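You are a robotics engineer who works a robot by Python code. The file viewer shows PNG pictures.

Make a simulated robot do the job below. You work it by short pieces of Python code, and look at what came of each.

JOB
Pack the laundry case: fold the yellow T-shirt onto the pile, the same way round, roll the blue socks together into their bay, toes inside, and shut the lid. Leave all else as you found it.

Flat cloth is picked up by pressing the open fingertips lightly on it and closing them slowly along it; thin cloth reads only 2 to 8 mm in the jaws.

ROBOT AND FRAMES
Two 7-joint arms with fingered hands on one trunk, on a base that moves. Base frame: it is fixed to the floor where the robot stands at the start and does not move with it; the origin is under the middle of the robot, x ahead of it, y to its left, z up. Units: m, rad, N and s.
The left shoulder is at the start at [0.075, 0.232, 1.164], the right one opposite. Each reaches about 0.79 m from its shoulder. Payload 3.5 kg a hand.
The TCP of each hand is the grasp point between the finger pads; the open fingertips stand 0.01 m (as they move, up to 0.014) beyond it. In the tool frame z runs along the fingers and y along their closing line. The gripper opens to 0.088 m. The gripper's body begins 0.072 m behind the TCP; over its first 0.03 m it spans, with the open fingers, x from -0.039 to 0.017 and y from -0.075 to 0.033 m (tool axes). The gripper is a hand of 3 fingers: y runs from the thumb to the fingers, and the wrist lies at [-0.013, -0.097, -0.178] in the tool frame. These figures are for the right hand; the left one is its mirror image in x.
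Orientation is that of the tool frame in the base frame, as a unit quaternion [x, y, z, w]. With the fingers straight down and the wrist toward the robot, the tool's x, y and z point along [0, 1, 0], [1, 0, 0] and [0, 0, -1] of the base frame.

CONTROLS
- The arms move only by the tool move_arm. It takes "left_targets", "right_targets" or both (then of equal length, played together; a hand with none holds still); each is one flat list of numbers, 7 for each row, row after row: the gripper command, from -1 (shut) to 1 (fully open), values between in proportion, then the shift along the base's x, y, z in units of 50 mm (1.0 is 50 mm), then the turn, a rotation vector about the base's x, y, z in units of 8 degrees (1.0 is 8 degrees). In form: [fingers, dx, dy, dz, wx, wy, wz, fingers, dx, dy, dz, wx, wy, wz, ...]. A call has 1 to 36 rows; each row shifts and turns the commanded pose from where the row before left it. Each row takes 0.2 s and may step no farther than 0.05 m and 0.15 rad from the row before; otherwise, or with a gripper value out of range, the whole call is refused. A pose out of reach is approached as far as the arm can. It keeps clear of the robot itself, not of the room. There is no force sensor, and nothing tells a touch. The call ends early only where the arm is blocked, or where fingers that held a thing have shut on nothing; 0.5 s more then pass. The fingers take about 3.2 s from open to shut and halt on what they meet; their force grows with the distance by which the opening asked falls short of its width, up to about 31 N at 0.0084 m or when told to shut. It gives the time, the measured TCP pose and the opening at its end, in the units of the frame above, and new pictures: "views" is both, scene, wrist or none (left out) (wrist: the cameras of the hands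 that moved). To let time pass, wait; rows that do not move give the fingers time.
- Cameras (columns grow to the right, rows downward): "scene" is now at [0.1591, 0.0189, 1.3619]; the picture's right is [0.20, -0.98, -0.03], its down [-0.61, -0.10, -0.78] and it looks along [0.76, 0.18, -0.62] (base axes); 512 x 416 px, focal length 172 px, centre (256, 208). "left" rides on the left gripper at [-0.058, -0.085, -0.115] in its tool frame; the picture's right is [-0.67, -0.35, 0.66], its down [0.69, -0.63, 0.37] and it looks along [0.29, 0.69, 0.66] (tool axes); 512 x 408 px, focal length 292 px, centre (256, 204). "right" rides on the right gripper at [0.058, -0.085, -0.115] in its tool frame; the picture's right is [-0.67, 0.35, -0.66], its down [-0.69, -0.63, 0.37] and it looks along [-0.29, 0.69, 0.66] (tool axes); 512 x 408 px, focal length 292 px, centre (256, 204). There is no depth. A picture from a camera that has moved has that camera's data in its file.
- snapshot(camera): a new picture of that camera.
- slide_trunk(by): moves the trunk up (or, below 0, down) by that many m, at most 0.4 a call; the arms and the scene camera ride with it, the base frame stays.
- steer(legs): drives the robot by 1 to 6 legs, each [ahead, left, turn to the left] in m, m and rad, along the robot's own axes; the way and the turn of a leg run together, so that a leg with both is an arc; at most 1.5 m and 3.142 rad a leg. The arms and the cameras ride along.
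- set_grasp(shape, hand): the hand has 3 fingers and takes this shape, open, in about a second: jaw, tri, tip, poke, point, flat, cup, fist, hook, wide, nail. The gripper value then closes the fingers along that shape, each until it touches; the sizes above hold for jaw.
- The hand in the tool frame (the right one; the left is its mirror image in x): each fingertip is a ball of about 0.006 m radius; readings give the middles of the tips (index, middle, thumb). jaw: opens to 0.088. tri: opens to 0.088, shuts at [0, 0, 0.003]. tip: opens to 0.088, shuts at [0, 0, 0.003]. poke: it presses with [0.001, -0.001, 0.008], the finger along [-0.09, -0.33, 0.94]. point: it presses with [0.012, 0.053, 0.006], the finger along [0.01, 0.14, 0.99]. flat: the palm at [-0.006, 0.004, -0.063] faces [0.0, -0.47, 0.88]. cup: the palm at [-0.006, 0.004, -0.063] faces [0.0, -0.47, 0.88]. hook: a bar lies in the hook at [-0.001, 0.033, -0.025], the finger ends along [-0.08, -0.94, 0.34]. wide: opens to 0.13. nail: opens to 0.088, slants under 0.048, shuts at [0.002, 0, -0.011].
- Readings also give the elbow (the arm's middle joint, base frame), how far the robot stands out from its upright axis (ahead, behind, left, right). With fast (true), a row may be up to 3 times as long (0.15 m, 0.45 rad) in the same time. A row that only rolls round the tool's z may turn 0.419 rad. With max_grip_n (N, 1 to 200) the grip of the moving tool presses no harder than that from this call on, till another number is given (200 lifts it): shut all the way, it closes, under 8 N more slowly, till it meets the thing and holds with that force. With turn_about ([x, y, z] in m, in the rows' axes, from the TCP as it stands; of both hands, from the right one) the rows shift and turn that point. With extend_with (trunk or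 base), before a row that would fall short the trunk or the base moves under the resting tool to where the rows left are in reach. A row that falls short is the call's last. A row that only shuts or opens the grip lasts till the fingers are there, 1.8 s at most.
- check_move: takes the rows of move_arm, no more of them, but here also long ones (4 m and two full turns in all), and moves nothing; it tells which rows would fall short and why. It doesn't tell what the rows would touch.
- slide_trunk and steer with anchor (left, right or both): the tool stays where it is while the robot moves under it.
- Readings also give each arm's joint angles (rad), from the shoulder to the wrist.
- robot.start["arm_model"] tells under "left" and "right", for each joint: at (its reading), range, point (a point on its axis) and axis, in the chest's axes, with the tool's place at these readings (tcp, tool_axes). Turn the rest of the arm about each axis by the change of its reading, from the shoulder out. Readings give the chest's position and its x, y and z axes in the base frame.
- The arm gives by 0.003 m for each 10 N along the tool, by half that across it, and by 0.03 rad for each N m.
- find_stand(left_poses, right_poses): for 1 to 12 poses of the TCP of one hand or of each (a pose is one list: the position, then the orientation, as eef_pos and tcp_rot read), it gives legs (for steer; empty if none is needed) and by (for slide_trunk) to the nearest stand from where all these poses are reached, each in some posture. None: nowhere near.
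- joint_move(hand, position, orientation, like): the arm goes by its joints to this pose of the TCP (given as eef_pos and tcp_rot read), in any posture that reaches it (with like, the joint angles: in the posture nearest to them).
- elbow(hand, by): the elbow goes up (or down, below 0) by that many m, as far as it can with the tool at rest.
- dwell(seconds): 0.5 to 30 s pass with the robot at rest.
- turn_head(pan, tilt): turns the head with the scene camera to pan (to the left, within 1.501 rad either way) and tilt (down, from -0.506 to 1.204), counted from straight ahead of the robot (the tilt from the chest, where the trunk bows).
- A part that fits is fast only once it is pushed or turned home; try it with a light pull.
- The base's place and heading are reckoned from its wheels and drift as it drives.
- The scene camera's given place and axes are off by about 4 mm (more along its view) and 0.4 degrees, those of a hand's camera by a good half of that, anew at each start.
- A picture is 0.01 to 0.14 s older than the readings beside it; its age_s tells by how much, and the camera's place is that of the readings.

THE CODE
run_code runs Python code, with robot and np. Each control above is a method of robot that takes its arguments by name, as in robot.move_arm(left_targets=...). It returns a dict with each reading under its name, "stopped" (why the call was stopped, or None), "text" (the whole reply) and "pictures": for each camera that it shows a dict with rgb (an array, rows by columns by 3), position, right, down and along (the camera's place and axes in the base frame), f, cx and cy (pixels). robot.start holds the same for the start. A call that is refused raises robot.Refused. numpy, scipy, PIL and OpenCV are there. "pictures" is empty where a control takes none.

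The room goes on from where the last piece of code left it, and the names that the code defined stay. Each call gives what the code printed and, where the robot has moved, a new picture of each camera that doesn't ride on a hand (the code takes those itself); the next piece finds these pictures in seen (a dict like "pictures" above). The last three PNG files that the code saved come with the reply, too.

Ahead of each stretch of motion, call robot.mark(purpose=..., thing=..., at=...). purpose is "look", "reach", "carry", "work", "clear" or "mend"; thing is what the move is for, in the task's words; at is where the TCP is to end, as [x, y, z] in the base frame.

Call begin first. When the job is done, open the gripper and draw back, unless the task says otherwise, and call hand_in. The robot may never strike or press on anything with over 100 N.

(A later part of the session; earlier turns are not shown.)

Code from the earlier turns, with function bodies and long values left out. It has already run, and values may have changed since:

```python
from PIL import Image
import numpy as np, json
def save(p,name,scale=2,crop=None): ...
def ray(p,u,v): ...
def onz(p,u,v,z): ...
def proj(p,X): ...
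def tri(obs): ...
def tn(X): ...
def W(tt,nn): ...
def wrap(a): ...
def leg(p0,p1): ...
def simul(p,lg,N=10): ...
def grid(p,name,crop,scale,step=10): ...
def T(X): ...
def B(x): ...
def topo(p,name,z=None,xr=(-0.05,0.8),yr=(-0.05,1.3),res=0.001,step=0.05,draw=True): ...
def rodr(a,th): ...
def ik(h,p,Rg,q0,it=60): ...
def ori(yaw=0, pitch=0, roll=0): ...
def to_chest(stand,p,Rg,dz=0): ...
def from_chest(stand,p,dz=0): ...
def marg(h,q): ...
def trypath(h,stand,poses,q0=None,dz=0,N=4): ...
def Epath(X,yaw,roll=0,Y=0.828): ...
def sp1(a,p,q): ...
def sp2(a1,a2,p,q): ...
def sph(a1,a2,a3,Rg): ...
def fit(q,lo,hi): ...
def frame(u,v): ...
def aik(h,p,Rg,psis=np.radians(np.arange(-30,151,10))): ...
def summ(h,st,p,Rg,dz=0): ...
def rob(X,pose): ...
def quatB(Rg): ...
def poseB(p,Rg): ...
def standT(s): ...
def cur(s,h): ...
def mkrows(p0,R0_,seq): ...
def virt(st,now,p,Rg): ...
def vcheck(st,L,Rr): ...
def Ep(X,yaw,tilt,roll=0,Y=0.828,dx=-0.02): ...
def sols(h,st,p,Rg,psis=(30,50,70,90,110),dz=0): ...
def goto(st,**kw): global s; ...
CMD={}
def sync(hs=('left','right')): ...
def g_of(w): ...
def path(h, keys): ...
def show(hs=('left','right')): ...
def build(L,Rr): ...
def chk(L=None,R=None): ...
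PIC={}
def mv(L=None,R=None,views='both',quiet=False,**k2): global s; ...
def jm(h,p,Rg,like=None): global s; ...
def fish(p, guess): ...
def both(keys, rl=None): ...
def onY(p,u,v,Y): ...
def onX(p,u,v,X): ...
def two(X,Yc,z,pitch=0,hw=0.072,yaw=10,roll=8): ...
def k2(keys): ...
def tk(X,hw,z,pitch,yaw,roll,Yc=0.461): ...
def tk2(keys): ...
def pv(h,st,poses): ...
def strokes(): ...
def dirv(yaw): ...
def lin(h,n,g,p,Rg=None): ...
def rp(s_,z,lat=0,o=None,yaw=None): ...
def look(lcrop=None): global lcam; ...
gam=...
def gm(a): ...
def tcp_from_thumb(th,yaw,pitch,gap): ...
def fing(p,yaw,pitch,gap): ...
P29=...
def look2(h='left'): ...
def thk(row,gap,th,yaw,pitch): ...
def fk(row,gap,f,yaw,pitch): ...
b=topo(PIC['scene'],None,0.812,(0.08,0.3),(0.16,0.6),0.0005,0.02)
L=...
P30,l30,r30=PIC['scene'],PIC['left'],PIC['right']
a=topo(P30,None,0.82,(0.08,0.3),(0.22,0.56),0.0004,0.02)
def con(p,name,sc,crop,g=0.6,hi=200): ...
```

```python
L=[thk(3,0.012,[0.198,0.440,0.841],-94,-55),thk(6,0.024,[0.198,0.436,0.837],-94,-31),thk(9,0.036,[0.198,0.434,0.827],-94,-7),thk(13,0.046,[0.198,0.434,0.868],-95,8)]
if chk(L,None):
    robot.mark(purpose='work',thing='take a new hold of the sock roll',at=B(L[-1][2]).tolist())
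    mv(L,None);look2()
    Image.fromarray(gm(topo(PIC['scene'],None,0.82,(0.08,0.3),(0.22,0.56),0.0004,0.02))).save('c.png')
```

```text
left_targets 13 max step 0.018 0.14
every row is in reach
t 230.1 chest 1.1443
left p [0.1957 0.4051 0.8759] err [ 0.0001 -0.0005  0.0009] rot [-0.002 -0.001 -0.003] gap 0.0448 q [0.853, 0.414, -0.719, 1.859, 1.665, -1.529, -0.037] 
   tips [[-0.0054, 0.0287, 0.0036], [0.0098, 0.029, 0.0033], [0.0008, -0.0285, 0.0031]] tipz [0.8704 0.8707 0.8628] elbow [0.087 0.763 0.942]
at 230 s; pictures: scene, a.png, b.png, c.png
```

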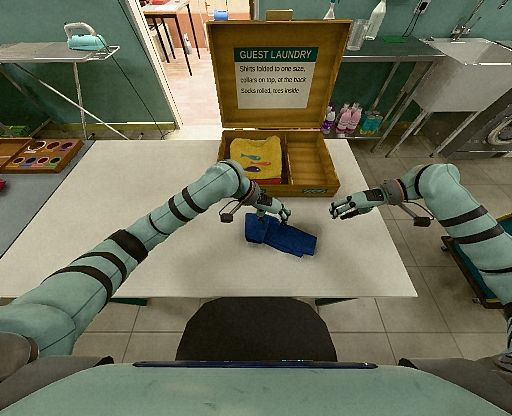

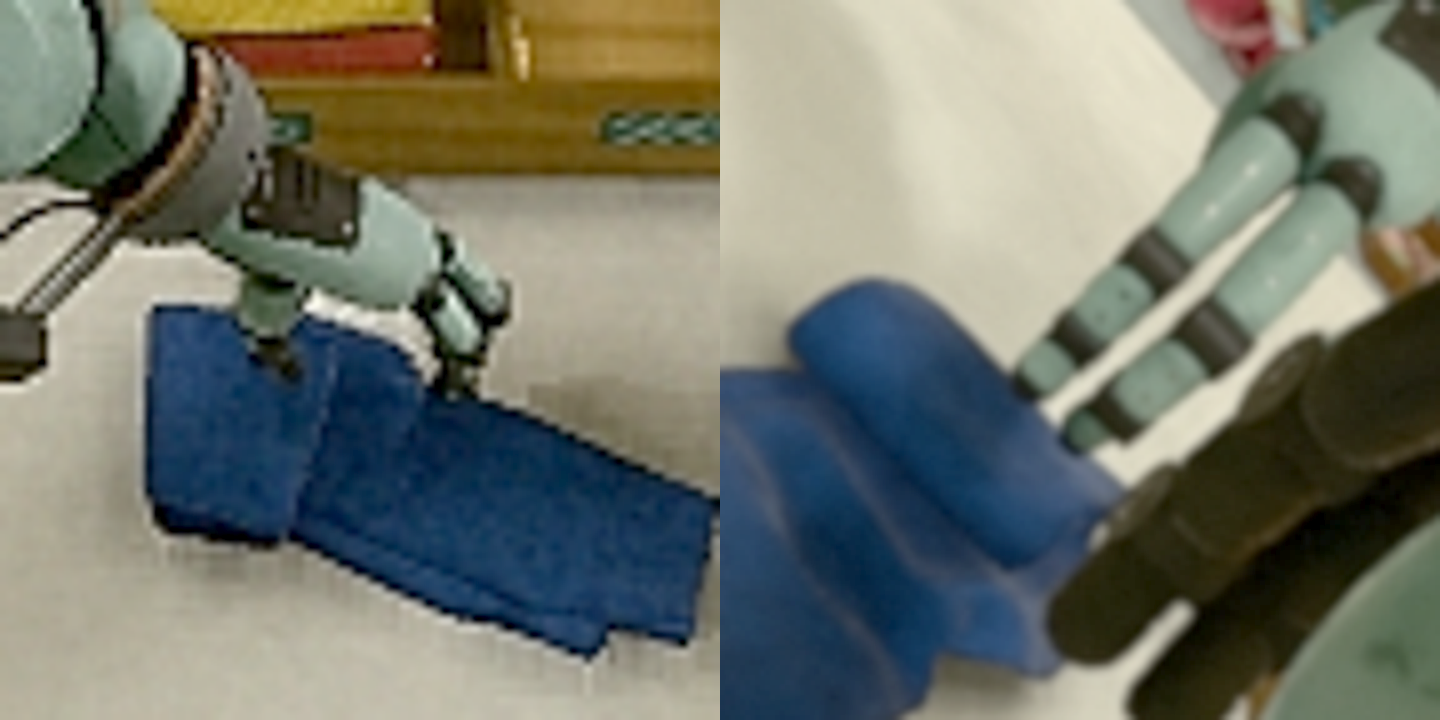

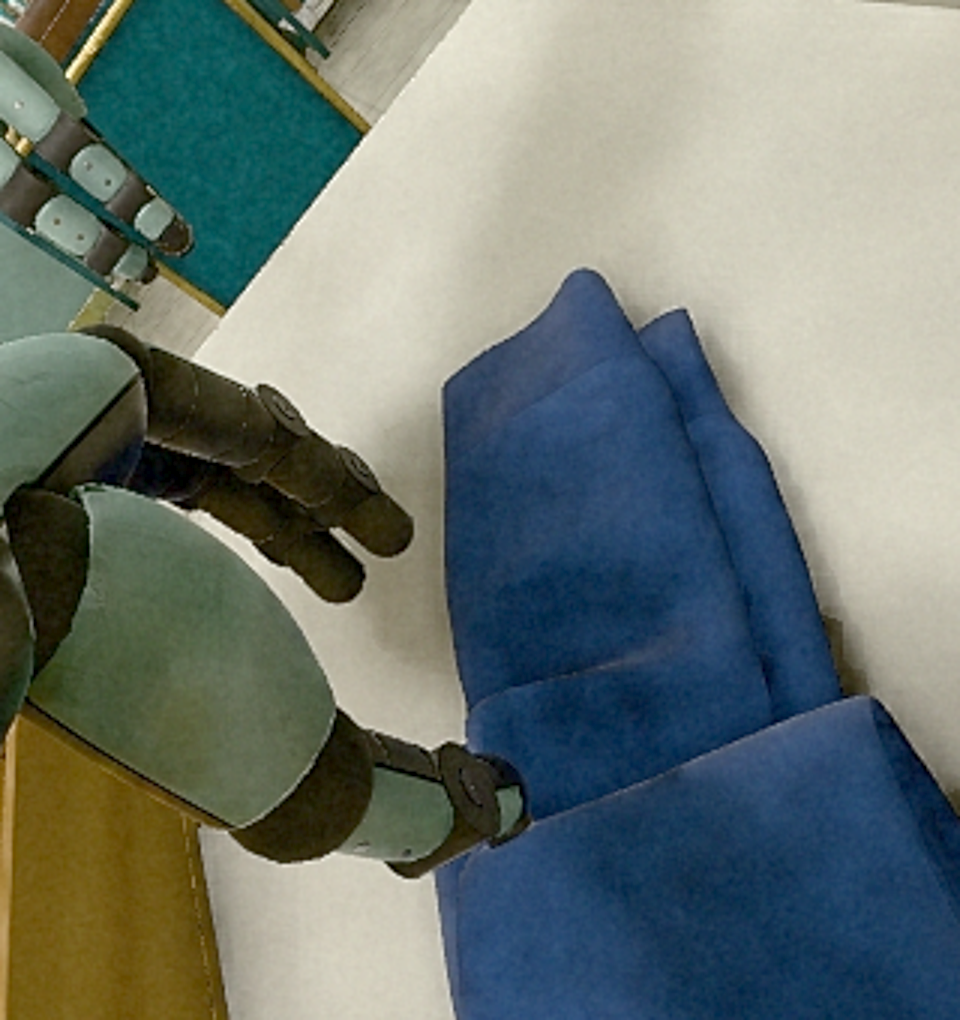

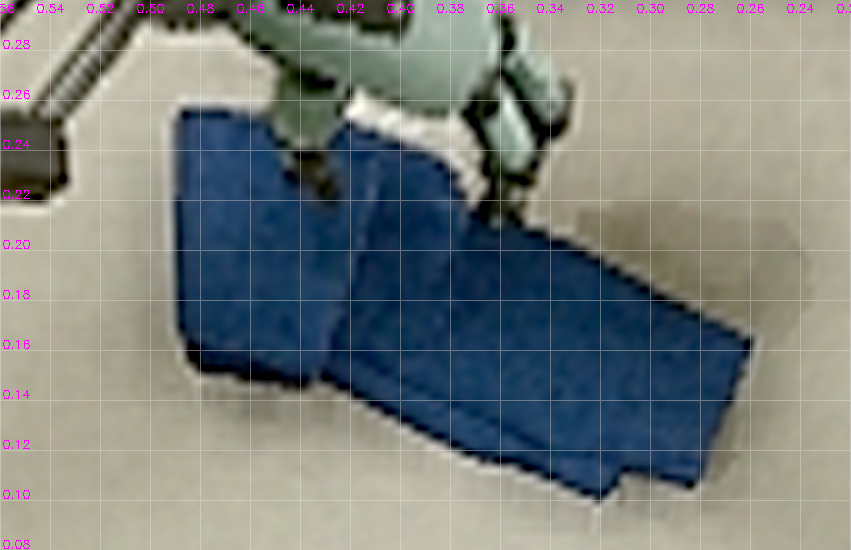

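```python
YW=-99
L=[thk(3,0.052,[0.203,0.485,0.866],-97,21),thk(5,0.052,[0.206,0.507,0.843],-98,30),thk(8,0.052,[0.206,0.505,0.8075],YW,38),thk(10,0.047,[0.2045,0.495,0.8065],YW,38)]
pl=L[-1][2]
L+=[(10+k,g_of(0.047-0.0055*k),pl+(0.010*dirv(YW)+np.array([0,0,-0.009]))*k/6,ori(YW,38)) for k in range(1,7)]
robot.mark(purpose='work',thing='roll the blue socks, toes inside',at=B(L[-1][2]).tolist())
L+=[(17,-1,None,None)]
if chk(L,None):
    mv(L,None,max_grip_n=8);look2()
```

```text
left_targets 17 max step 0.019 0.079
every row is in reach
t 234.1 chest 1.1447
left p [0.1992 0.4637 0.8192] err [-0.0003 -0.0001  0.0011] rot [ 0.001 -0.002  0.004] gap 0.0192 q [0.466, 0.389, -0.419, 1.627, 2.131, -1.457, -0.873] 
   tips [[-0.0052, 0.0134, 0.0033], [0.0104, 0.0155, 0.0023], [-0.0003, -0.0098, 0.0014]] tipz [0.8188 0.8209 0.8061] elbow [-0.012  0.787  0.879]
at 234 s; pictures: scene, a.png, b.png
```

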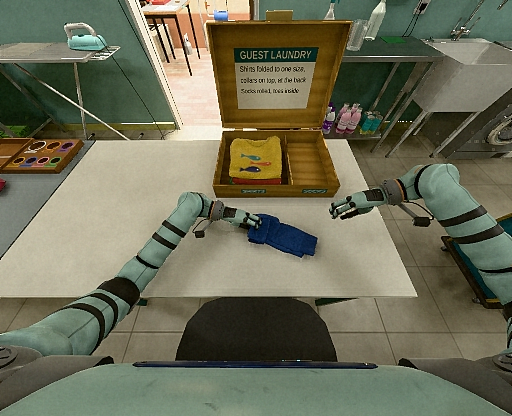

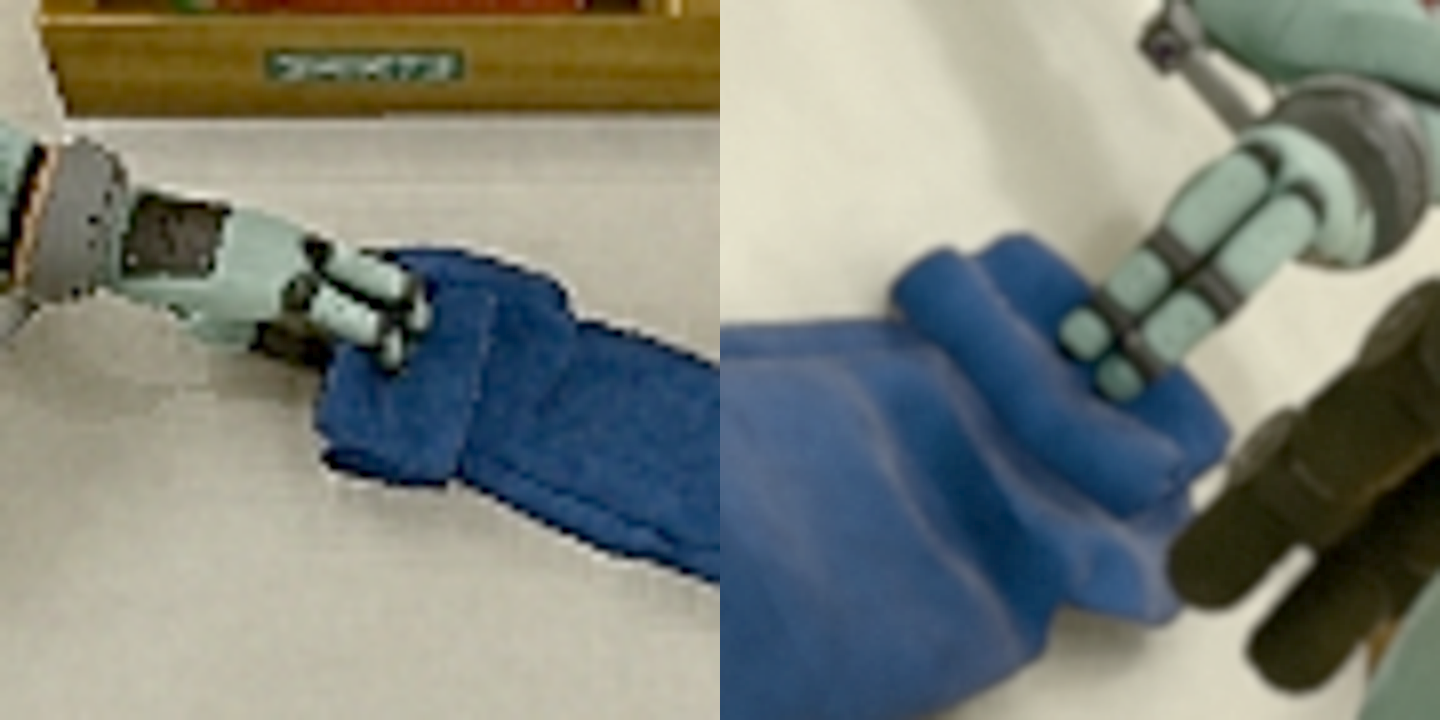

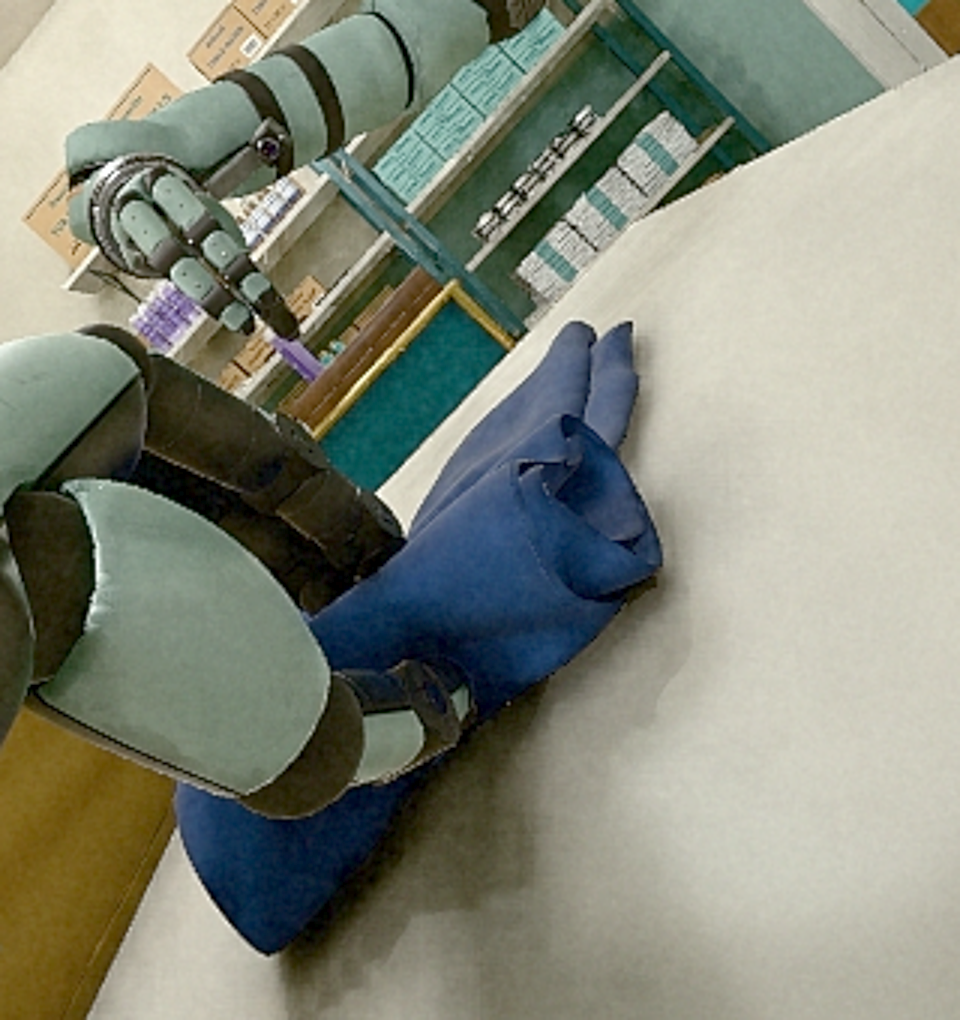

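```python
d=dirv(-105);p0=CMD['left'][0].copy();p0[2]=0
def P(t,z): return p0+t*d+np.array([0,0,z])
L=[(5,None,P(-0.062,0.838),ori(-101,24)),(8,None,P(-0.060,0.854),ori(-103,3)),(12,None,P(-0.033,0.863),ori(-104,-26)),(16,None,P(-0.001,0.854),ori(-105,-54)),(19,None,P(0.025,0.837),ori(-105,-73))]
print(L[-1][2])
if chk(L,None):
    robot.mark(purpose='work',thing='roll the blue socks, toes inside',at=B(L[-1][2]).tolist())
    mv(L,None);look2()
    Image.fromarray(gm(topo(PIC['scene'],None,0.82,(0.08,0.3),(0.22,0.56),0.0004,0.02))).save('c.png')
```

```text
[0.1931 0.4397 0.837 ]
left_targets 19 max step 0.02 0.127
every row is in reach
t 238.5 chest 1.1441
left p [0.1928 0.439  0.8376] err [-0.0003 -0.0007  0.0006] rot [-0.    -0.001  0.001] gap 0.0141 q [1.583, -0.026, -1.609, 1.222, 2.178, -2.342, 0.646] 
   tips [[-0.0047, 0.0108, 0.0019], [0.0095, 0.0106, 0.0018], [0.0003, -0.0085, 0.0006]] tipz [0.8207 0.821  0.8396] elbow [0.145 0.571 1.082]
at 238 s; pictures: scene, a.png, b.png, c.png
```

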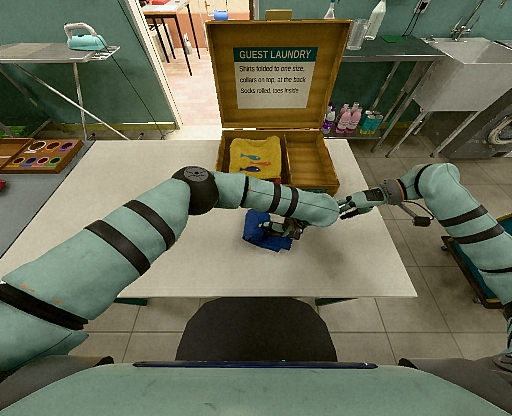

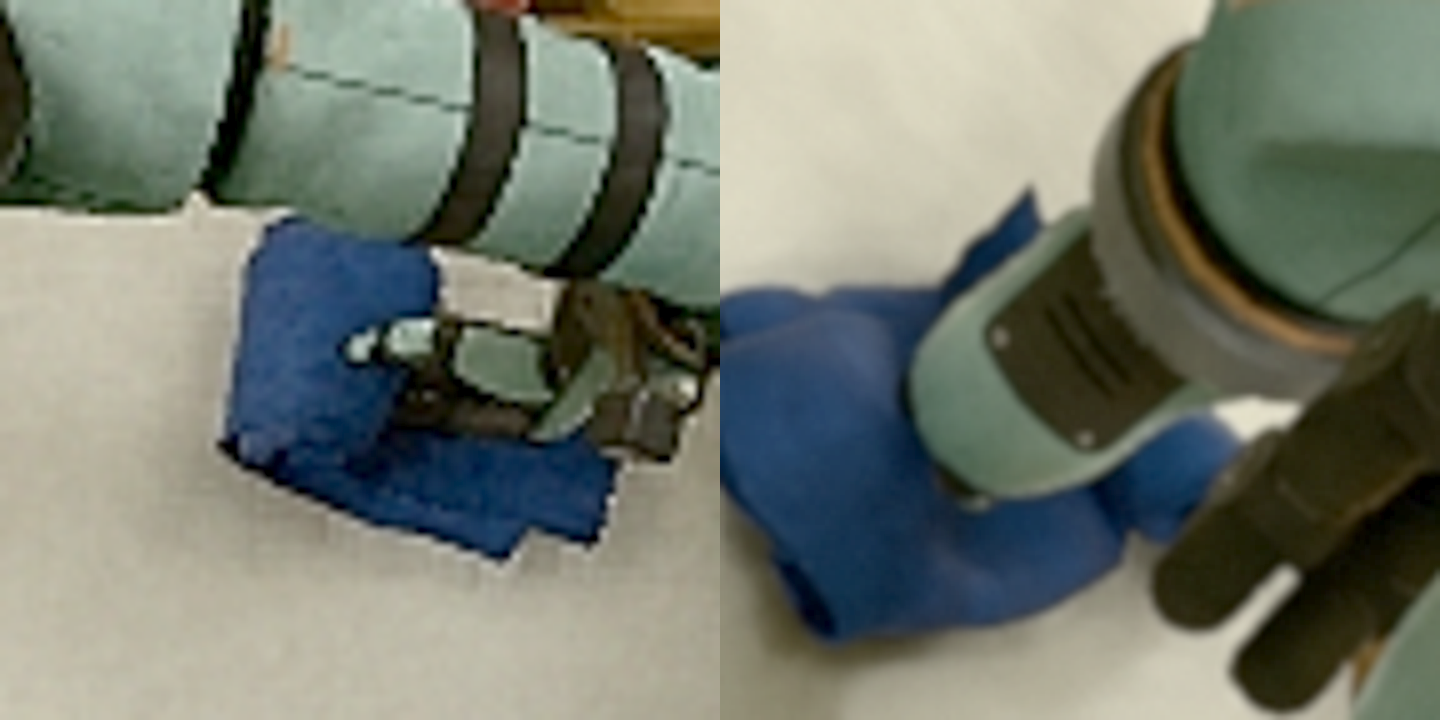

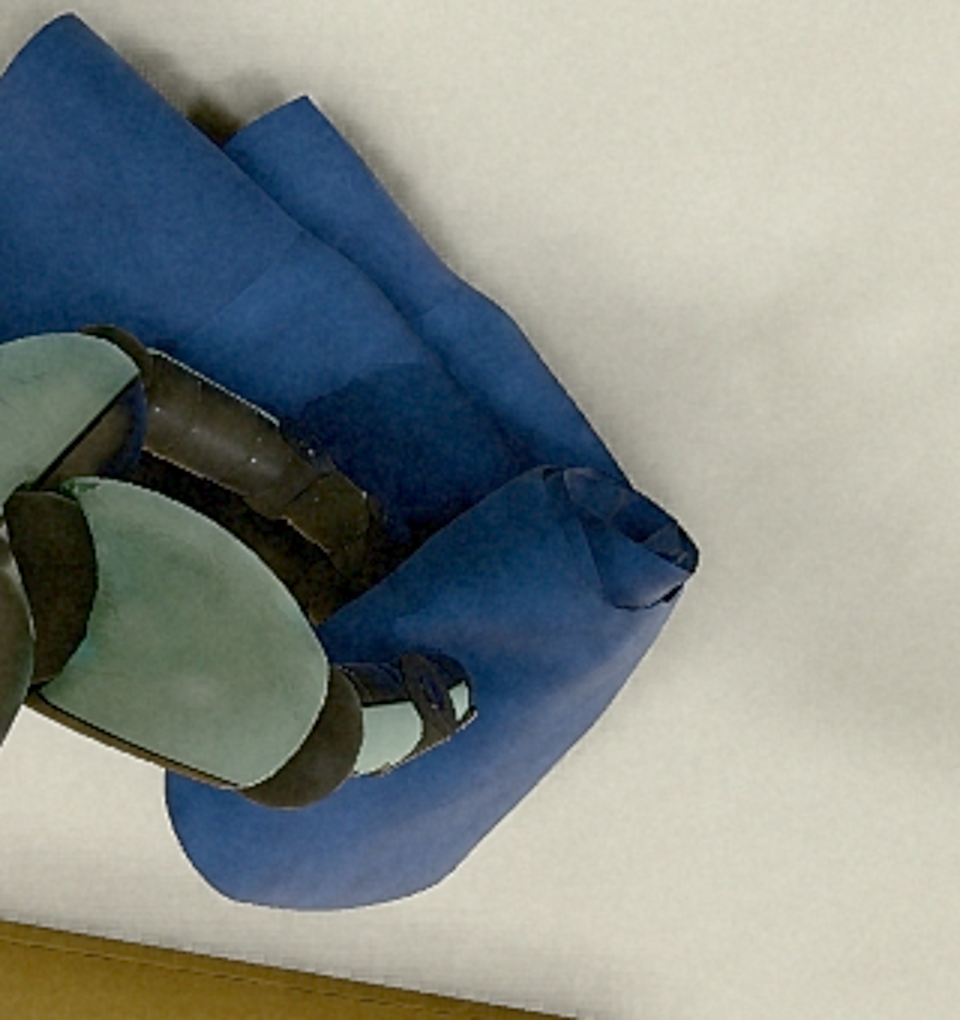

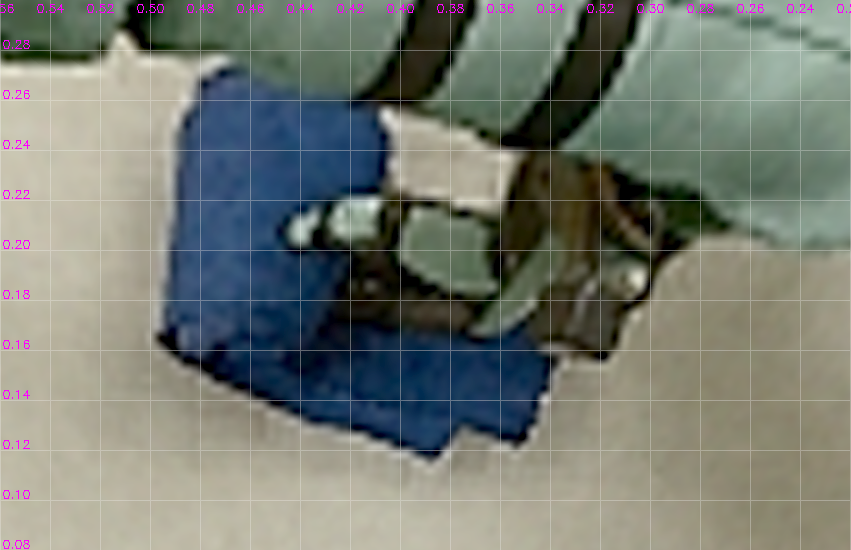

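```python
L=[(2,-1,[0.184,0.433,0.836],ori(-105,-70)),thk(5,0.019,[0.183,0.427,0.846],-105,-52),thk(8,0.028,[0.182,0.424,0.841],-105,-30),thk(11,0.04,[0.1815,0.422,0.830],-105,-7),thk(15,0.05,[0.182,0.423,0.874],-105,8)]
if chk(L,None):
    robot.mark(purpose='work',thing='lay the sock roll over and take a new hold',at=B(L[-1][2]).tolist())
    mv(L,None);look2()
    Image.fromarray(gm(topo(PIC['scene'],None,0.82,(0.08,0.3),(0.22,0.56),0.0004,0.02))).save('c.png')
```

```text
left_targets 15 max step 0.02 0.134
every row is in reach
t 241.9 chest 1.1448
left p [0.1738 0.3935 0.8821] err [-0.0003 -0.0001  0.0008] rot [-0.002 -0.007  0.003] gap 0.0499 q [0.915, 0.41, -0.78, 1.845, 1.782, -1.545, -0.133] 
   tips [[-0.0048, 0.031, 0.0038], [0.0094, 0.0311, 0.0032], [-0.0001, -0.031, 0.0024]] tipz [0.8766 0.8773 0.8694] elbow [0.099 0.756 0.954]
at 242 s; pictures: scene, a.png, b.png, c.png
```

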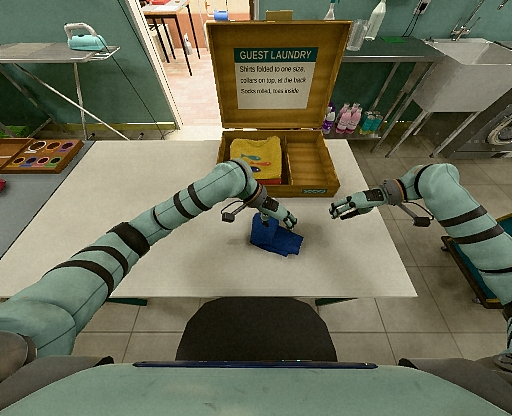

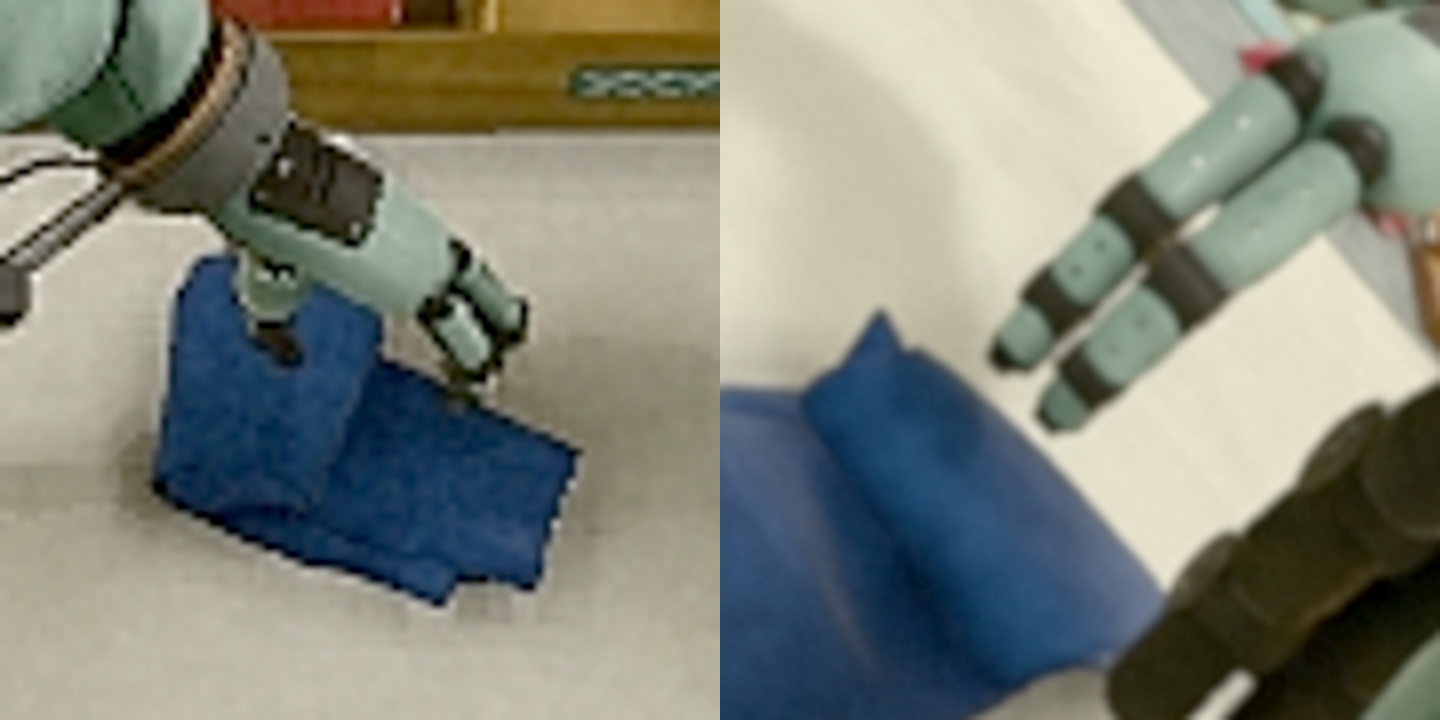

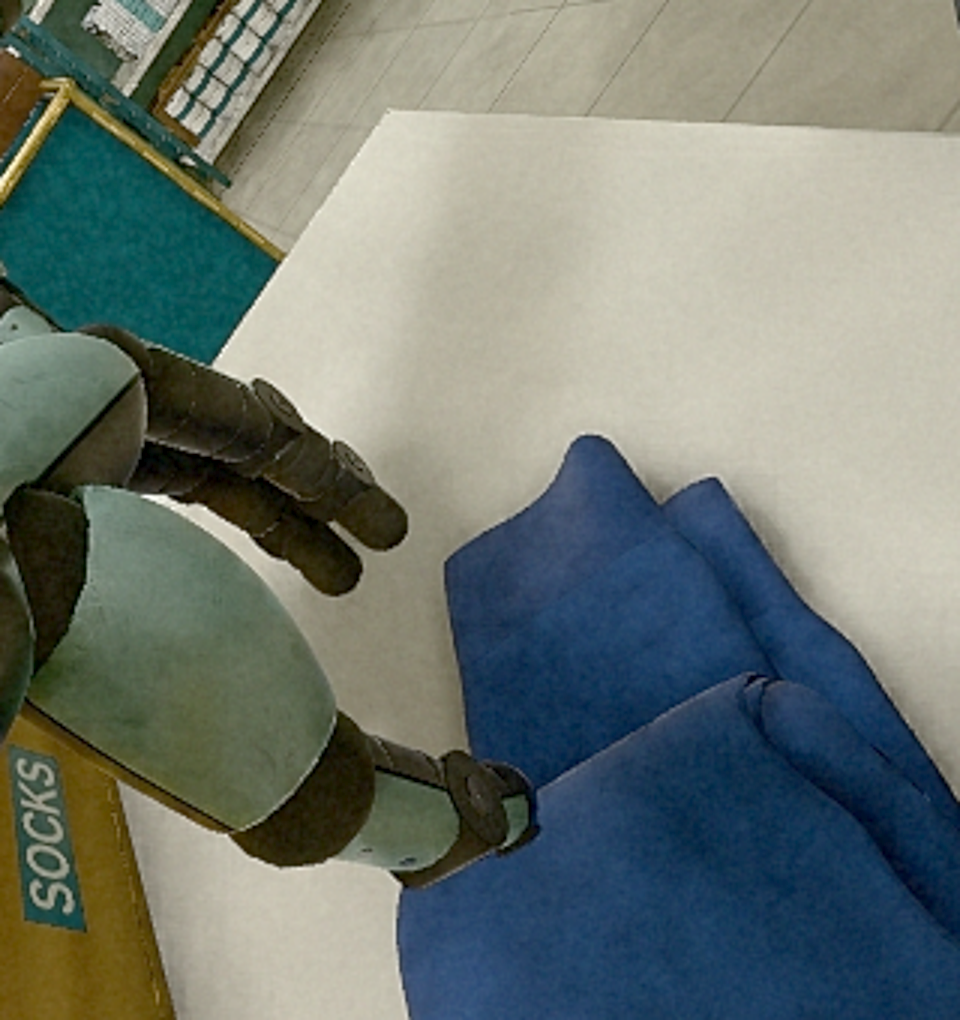

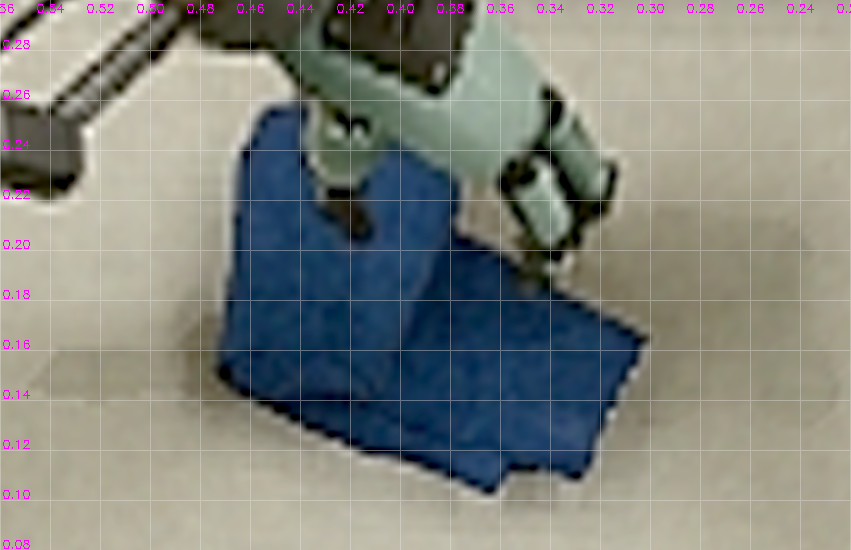

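```python
YW=-104
L=[thk(3,0.056,[0.196,0.465,0.872],-105,21),thk(5,0.056,[0.202,0.487,0.846],YW,30),thk(8,0.056,[0.2015,0.484,0.8075],YW,38),thk(10,0.051,[0.199,0.473,0.8065],YW,38)]
pl=L[-1][2]
L+=[(10+k,g_of(0.051-0.0055*k),pl+(0.010*dirv(YW)+np.array([0,0,-0.009]))*k/6,ori(YW,38)) for k in range(1,7)]
robot.mark(purpose='work',thing='roll the blue socks, toes inside',at=B(L[-1][2]).tolist())
L+=[(17,-1,None,None)]
if chk(L,None):
    mv(L,None,max_grip_n=8);look2()
    Image.fromarray(gm(topo(PIC['scene'],None,0.82,(0.08,0.3),(0.22,0.56),0.0004,0.02))).save('c.png')
```

```text
left_targets 17 max step 0.018 0.079
every row is in reach
t 246.0 chest 1.1439
left p [0.1912 0.4409 0.8207] err [0.0003 0.0001 0.0013] rot [-0.     0.     0.008] gap 0.0176 q [0.524, 0.363, -0.48, 1.585, 2.159, -1.482, -0.878] 
   tips [[-0.0045, 0.013, 0.0027], [0.0089, 0.0142, 0.003], [0.0002, -0.0111, 0.0012]] tipz [0.8206 0.8211 0.8069] elbow [0.004 0.774 0.883]
at 246 s; pictures: scene, a.png, b.png, c.png
```

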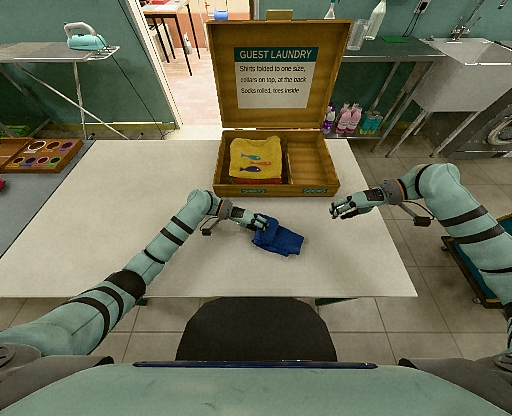

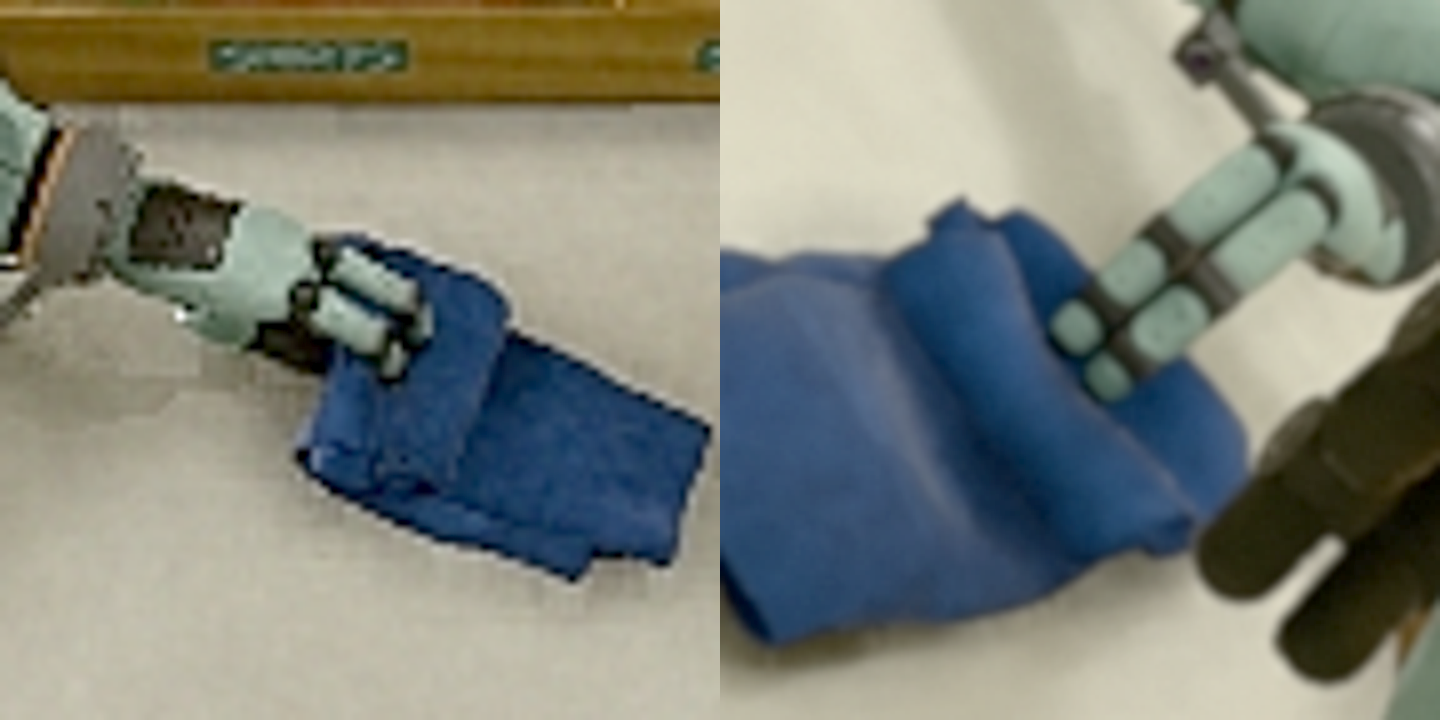

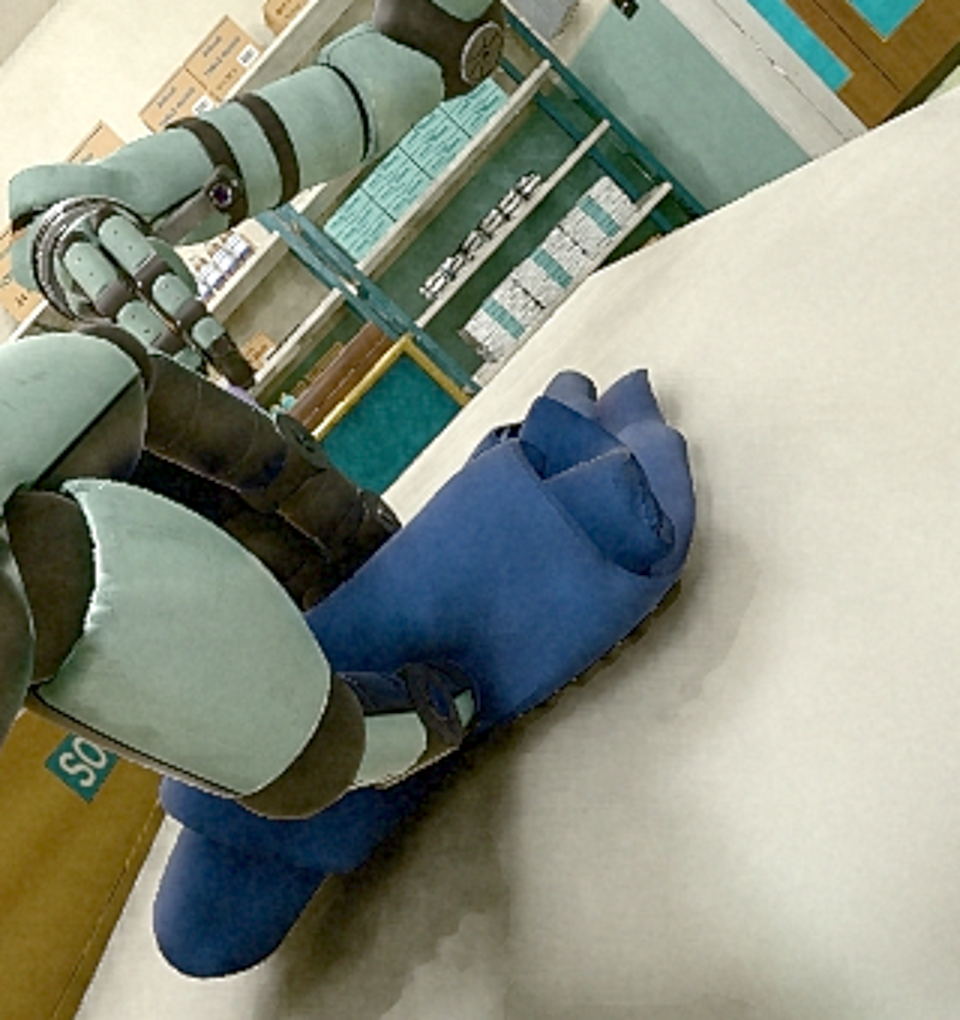

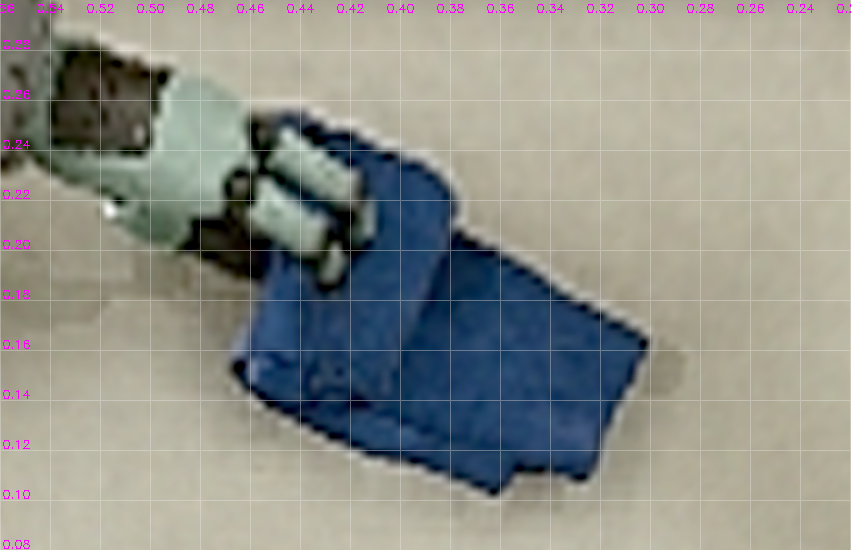

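```python
p0=CMD['left'][0].copy();p0[2]=0;p0=p0-0.082*dirv(-103);d=dirv(-113)
L=[(6,None,P(0,0.84),ori(-105,22)),(9,None,P(0.003,0.857),ori(-107,1)),(13,None,P(0.032,0.867),ori(-109,-28)),(17,None,P(0.067,0.858),ori(-110,-56)),(20,None,P(0.095,0.84),ori(-110,-74))]
print(L[-1][2])
if chk(L,None):
    robot.mark(purpose='work',thing='roll the blue socks onto their cuffs',at=B(L[-1][2]).tolist())
    mv(L,None);look2()
    Image.fromarray(gm(topo(PIC['scene'],None,0.82,(0.08,0.3),(0.22,0.56),0.0004,0.02))).save('c.png')
```

```text
[0.1723 0.4333 0.84  ]
left_targets 20 max step 0.022 0.127
every row is in reach
t 251.2 chest 1.1448
left p [0.1732 0.4329 0.84  ] err [ 0.0009 -0.0004  0.    ] rot [-0.     0.     0.001] gap 0.0131 q [1.62, -0.047, -1.653, 1.306, 2.189, -2.32, 0.66] 
   tips [[-0.0047, 0.0093, 0.0025], [0.0099, 0.0107, 0.0021], [-0.0004, -0.0106, 0.0014]] tipz [0.8244 0.8231 0.8438] elbow [0.144 0.562 1.09 ]
at 252 s; pictures: scene, a.png, b.png, c.png
```

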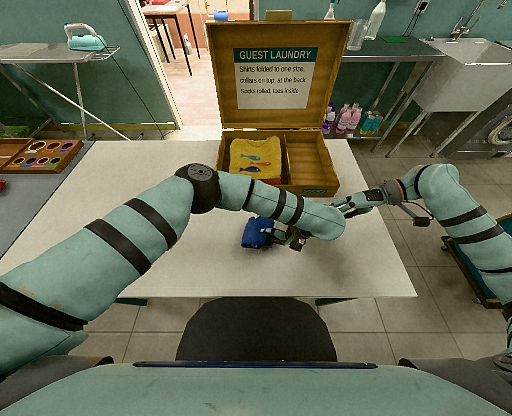

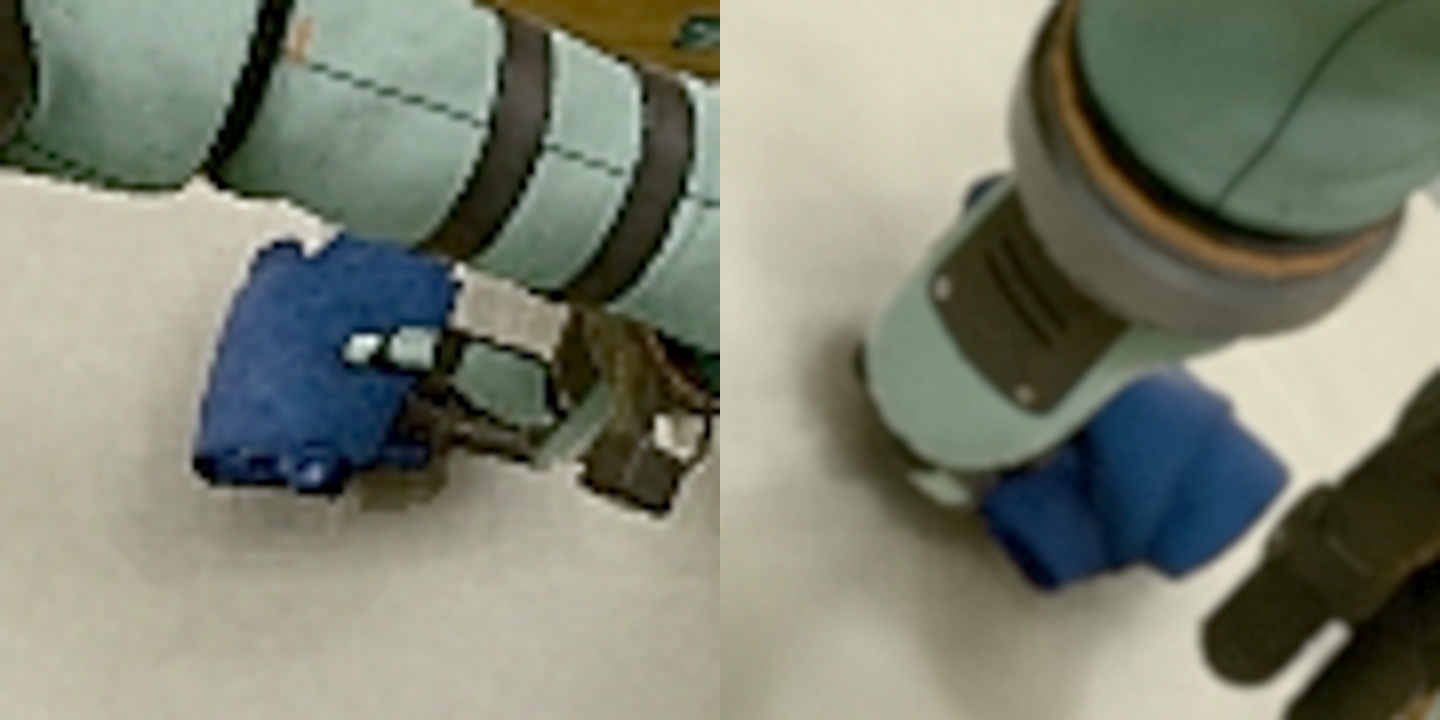

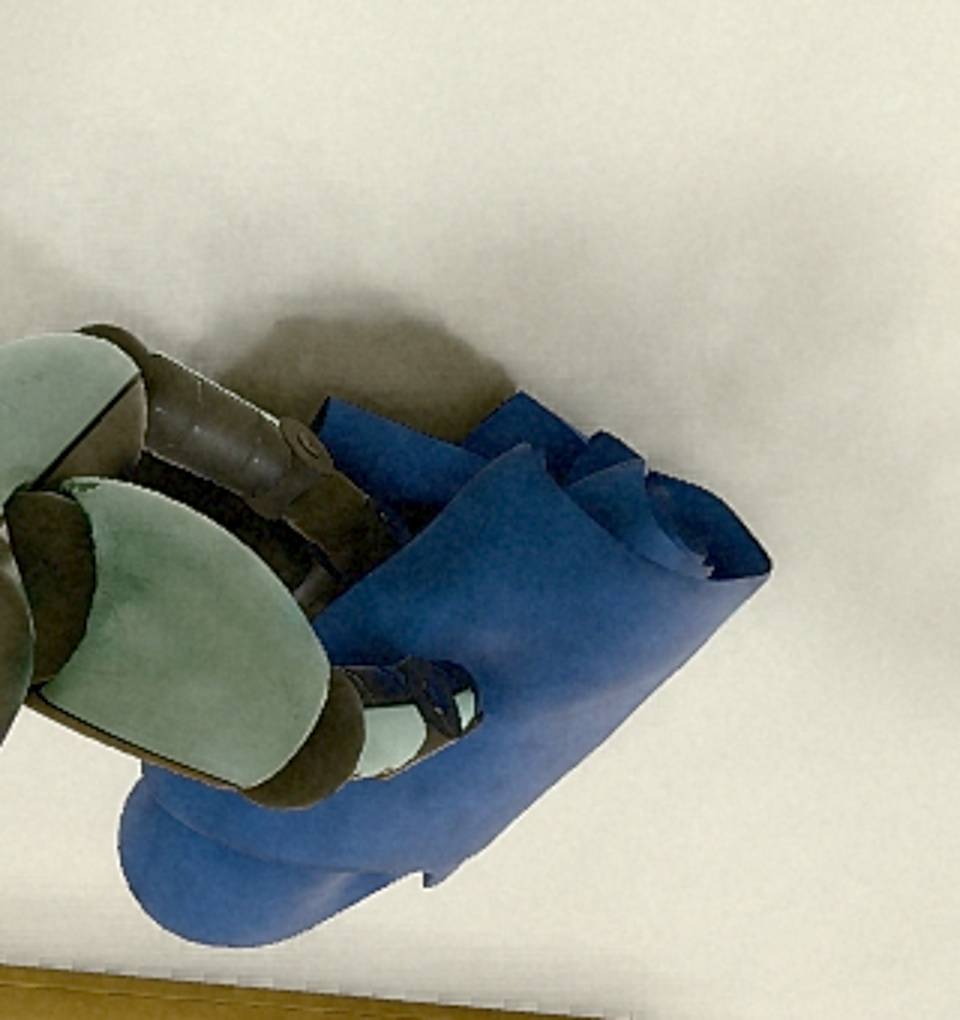

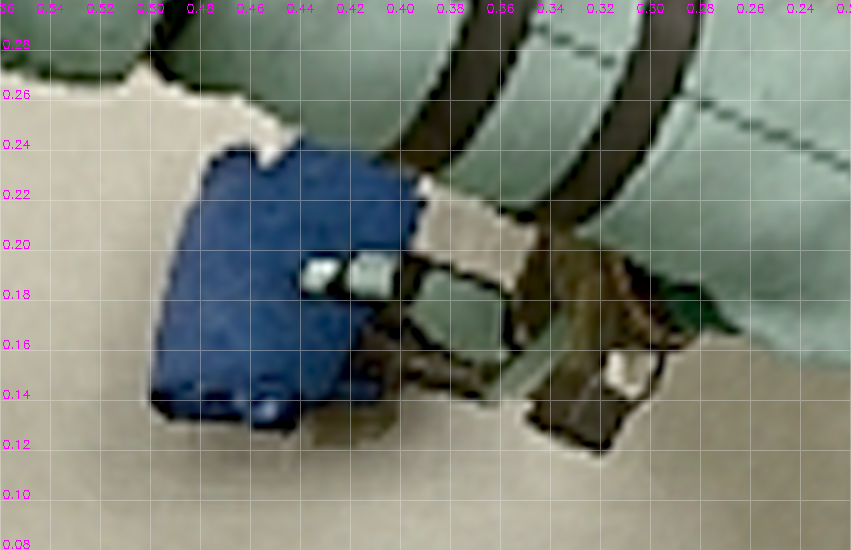

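```python
L=[thk(3,0.019,[0.168,0.425,0.851],-110,-55),thk(6,0.028,[0.1665,0.420,0.845],-110,-33),thk(9,0.04,[0.1655,0.417,0.835],-110,-10),thk(12,0.046,[0.167,0.421,0.882],-107,2),
   (15,None,[0.165,0.47,0.935],ori(-95,10)),(20,None,[0.14,0.64,0.96],ori(-72,16))]
if chk(L,None):
    robot.mark(purpose='clear',thing='let go of the rolled socks',at=B(L[-1][2]).tolist())
    mv(L,None)
    PIC['right']=robot.snapshot(camera='right')['pictures']['right']
    P31,l31,r31=PIC['scene'],PIC['left'],PIC['right']
    gam(l31,'a.png',2);gam(r31,'b.png',2)
    Image.fromarray(gm(topo(P31,None,0.82,(0.08,0.3),(0.3,0.56),0.0003,0.02))).save('c.png')
```

```text
left_targets 20 max step 0.039 0.134
every row is in reach
t 260.1 chest 1.1444
left p [0.1405 0.6406 0.9611] err [0.0005 0.0006 0.0011] rot [-0.004 -0.003 -0.001] gap 0.0451 q [0.192, 1.049, 0.051, 2.417, 2.018, -1.363, -0.03] 
   tips [[-0.0052, 0.0292, 0.0043], [0.0102, 0.0289, 0.0041], [0.0003, -0.0294, 0.0029]] tipz [0.9591 0.9593 0.9441] elbow [-0.089  0.956  0.991]
at 260 s; pictures: scene, a.png, b.png, c.png
```

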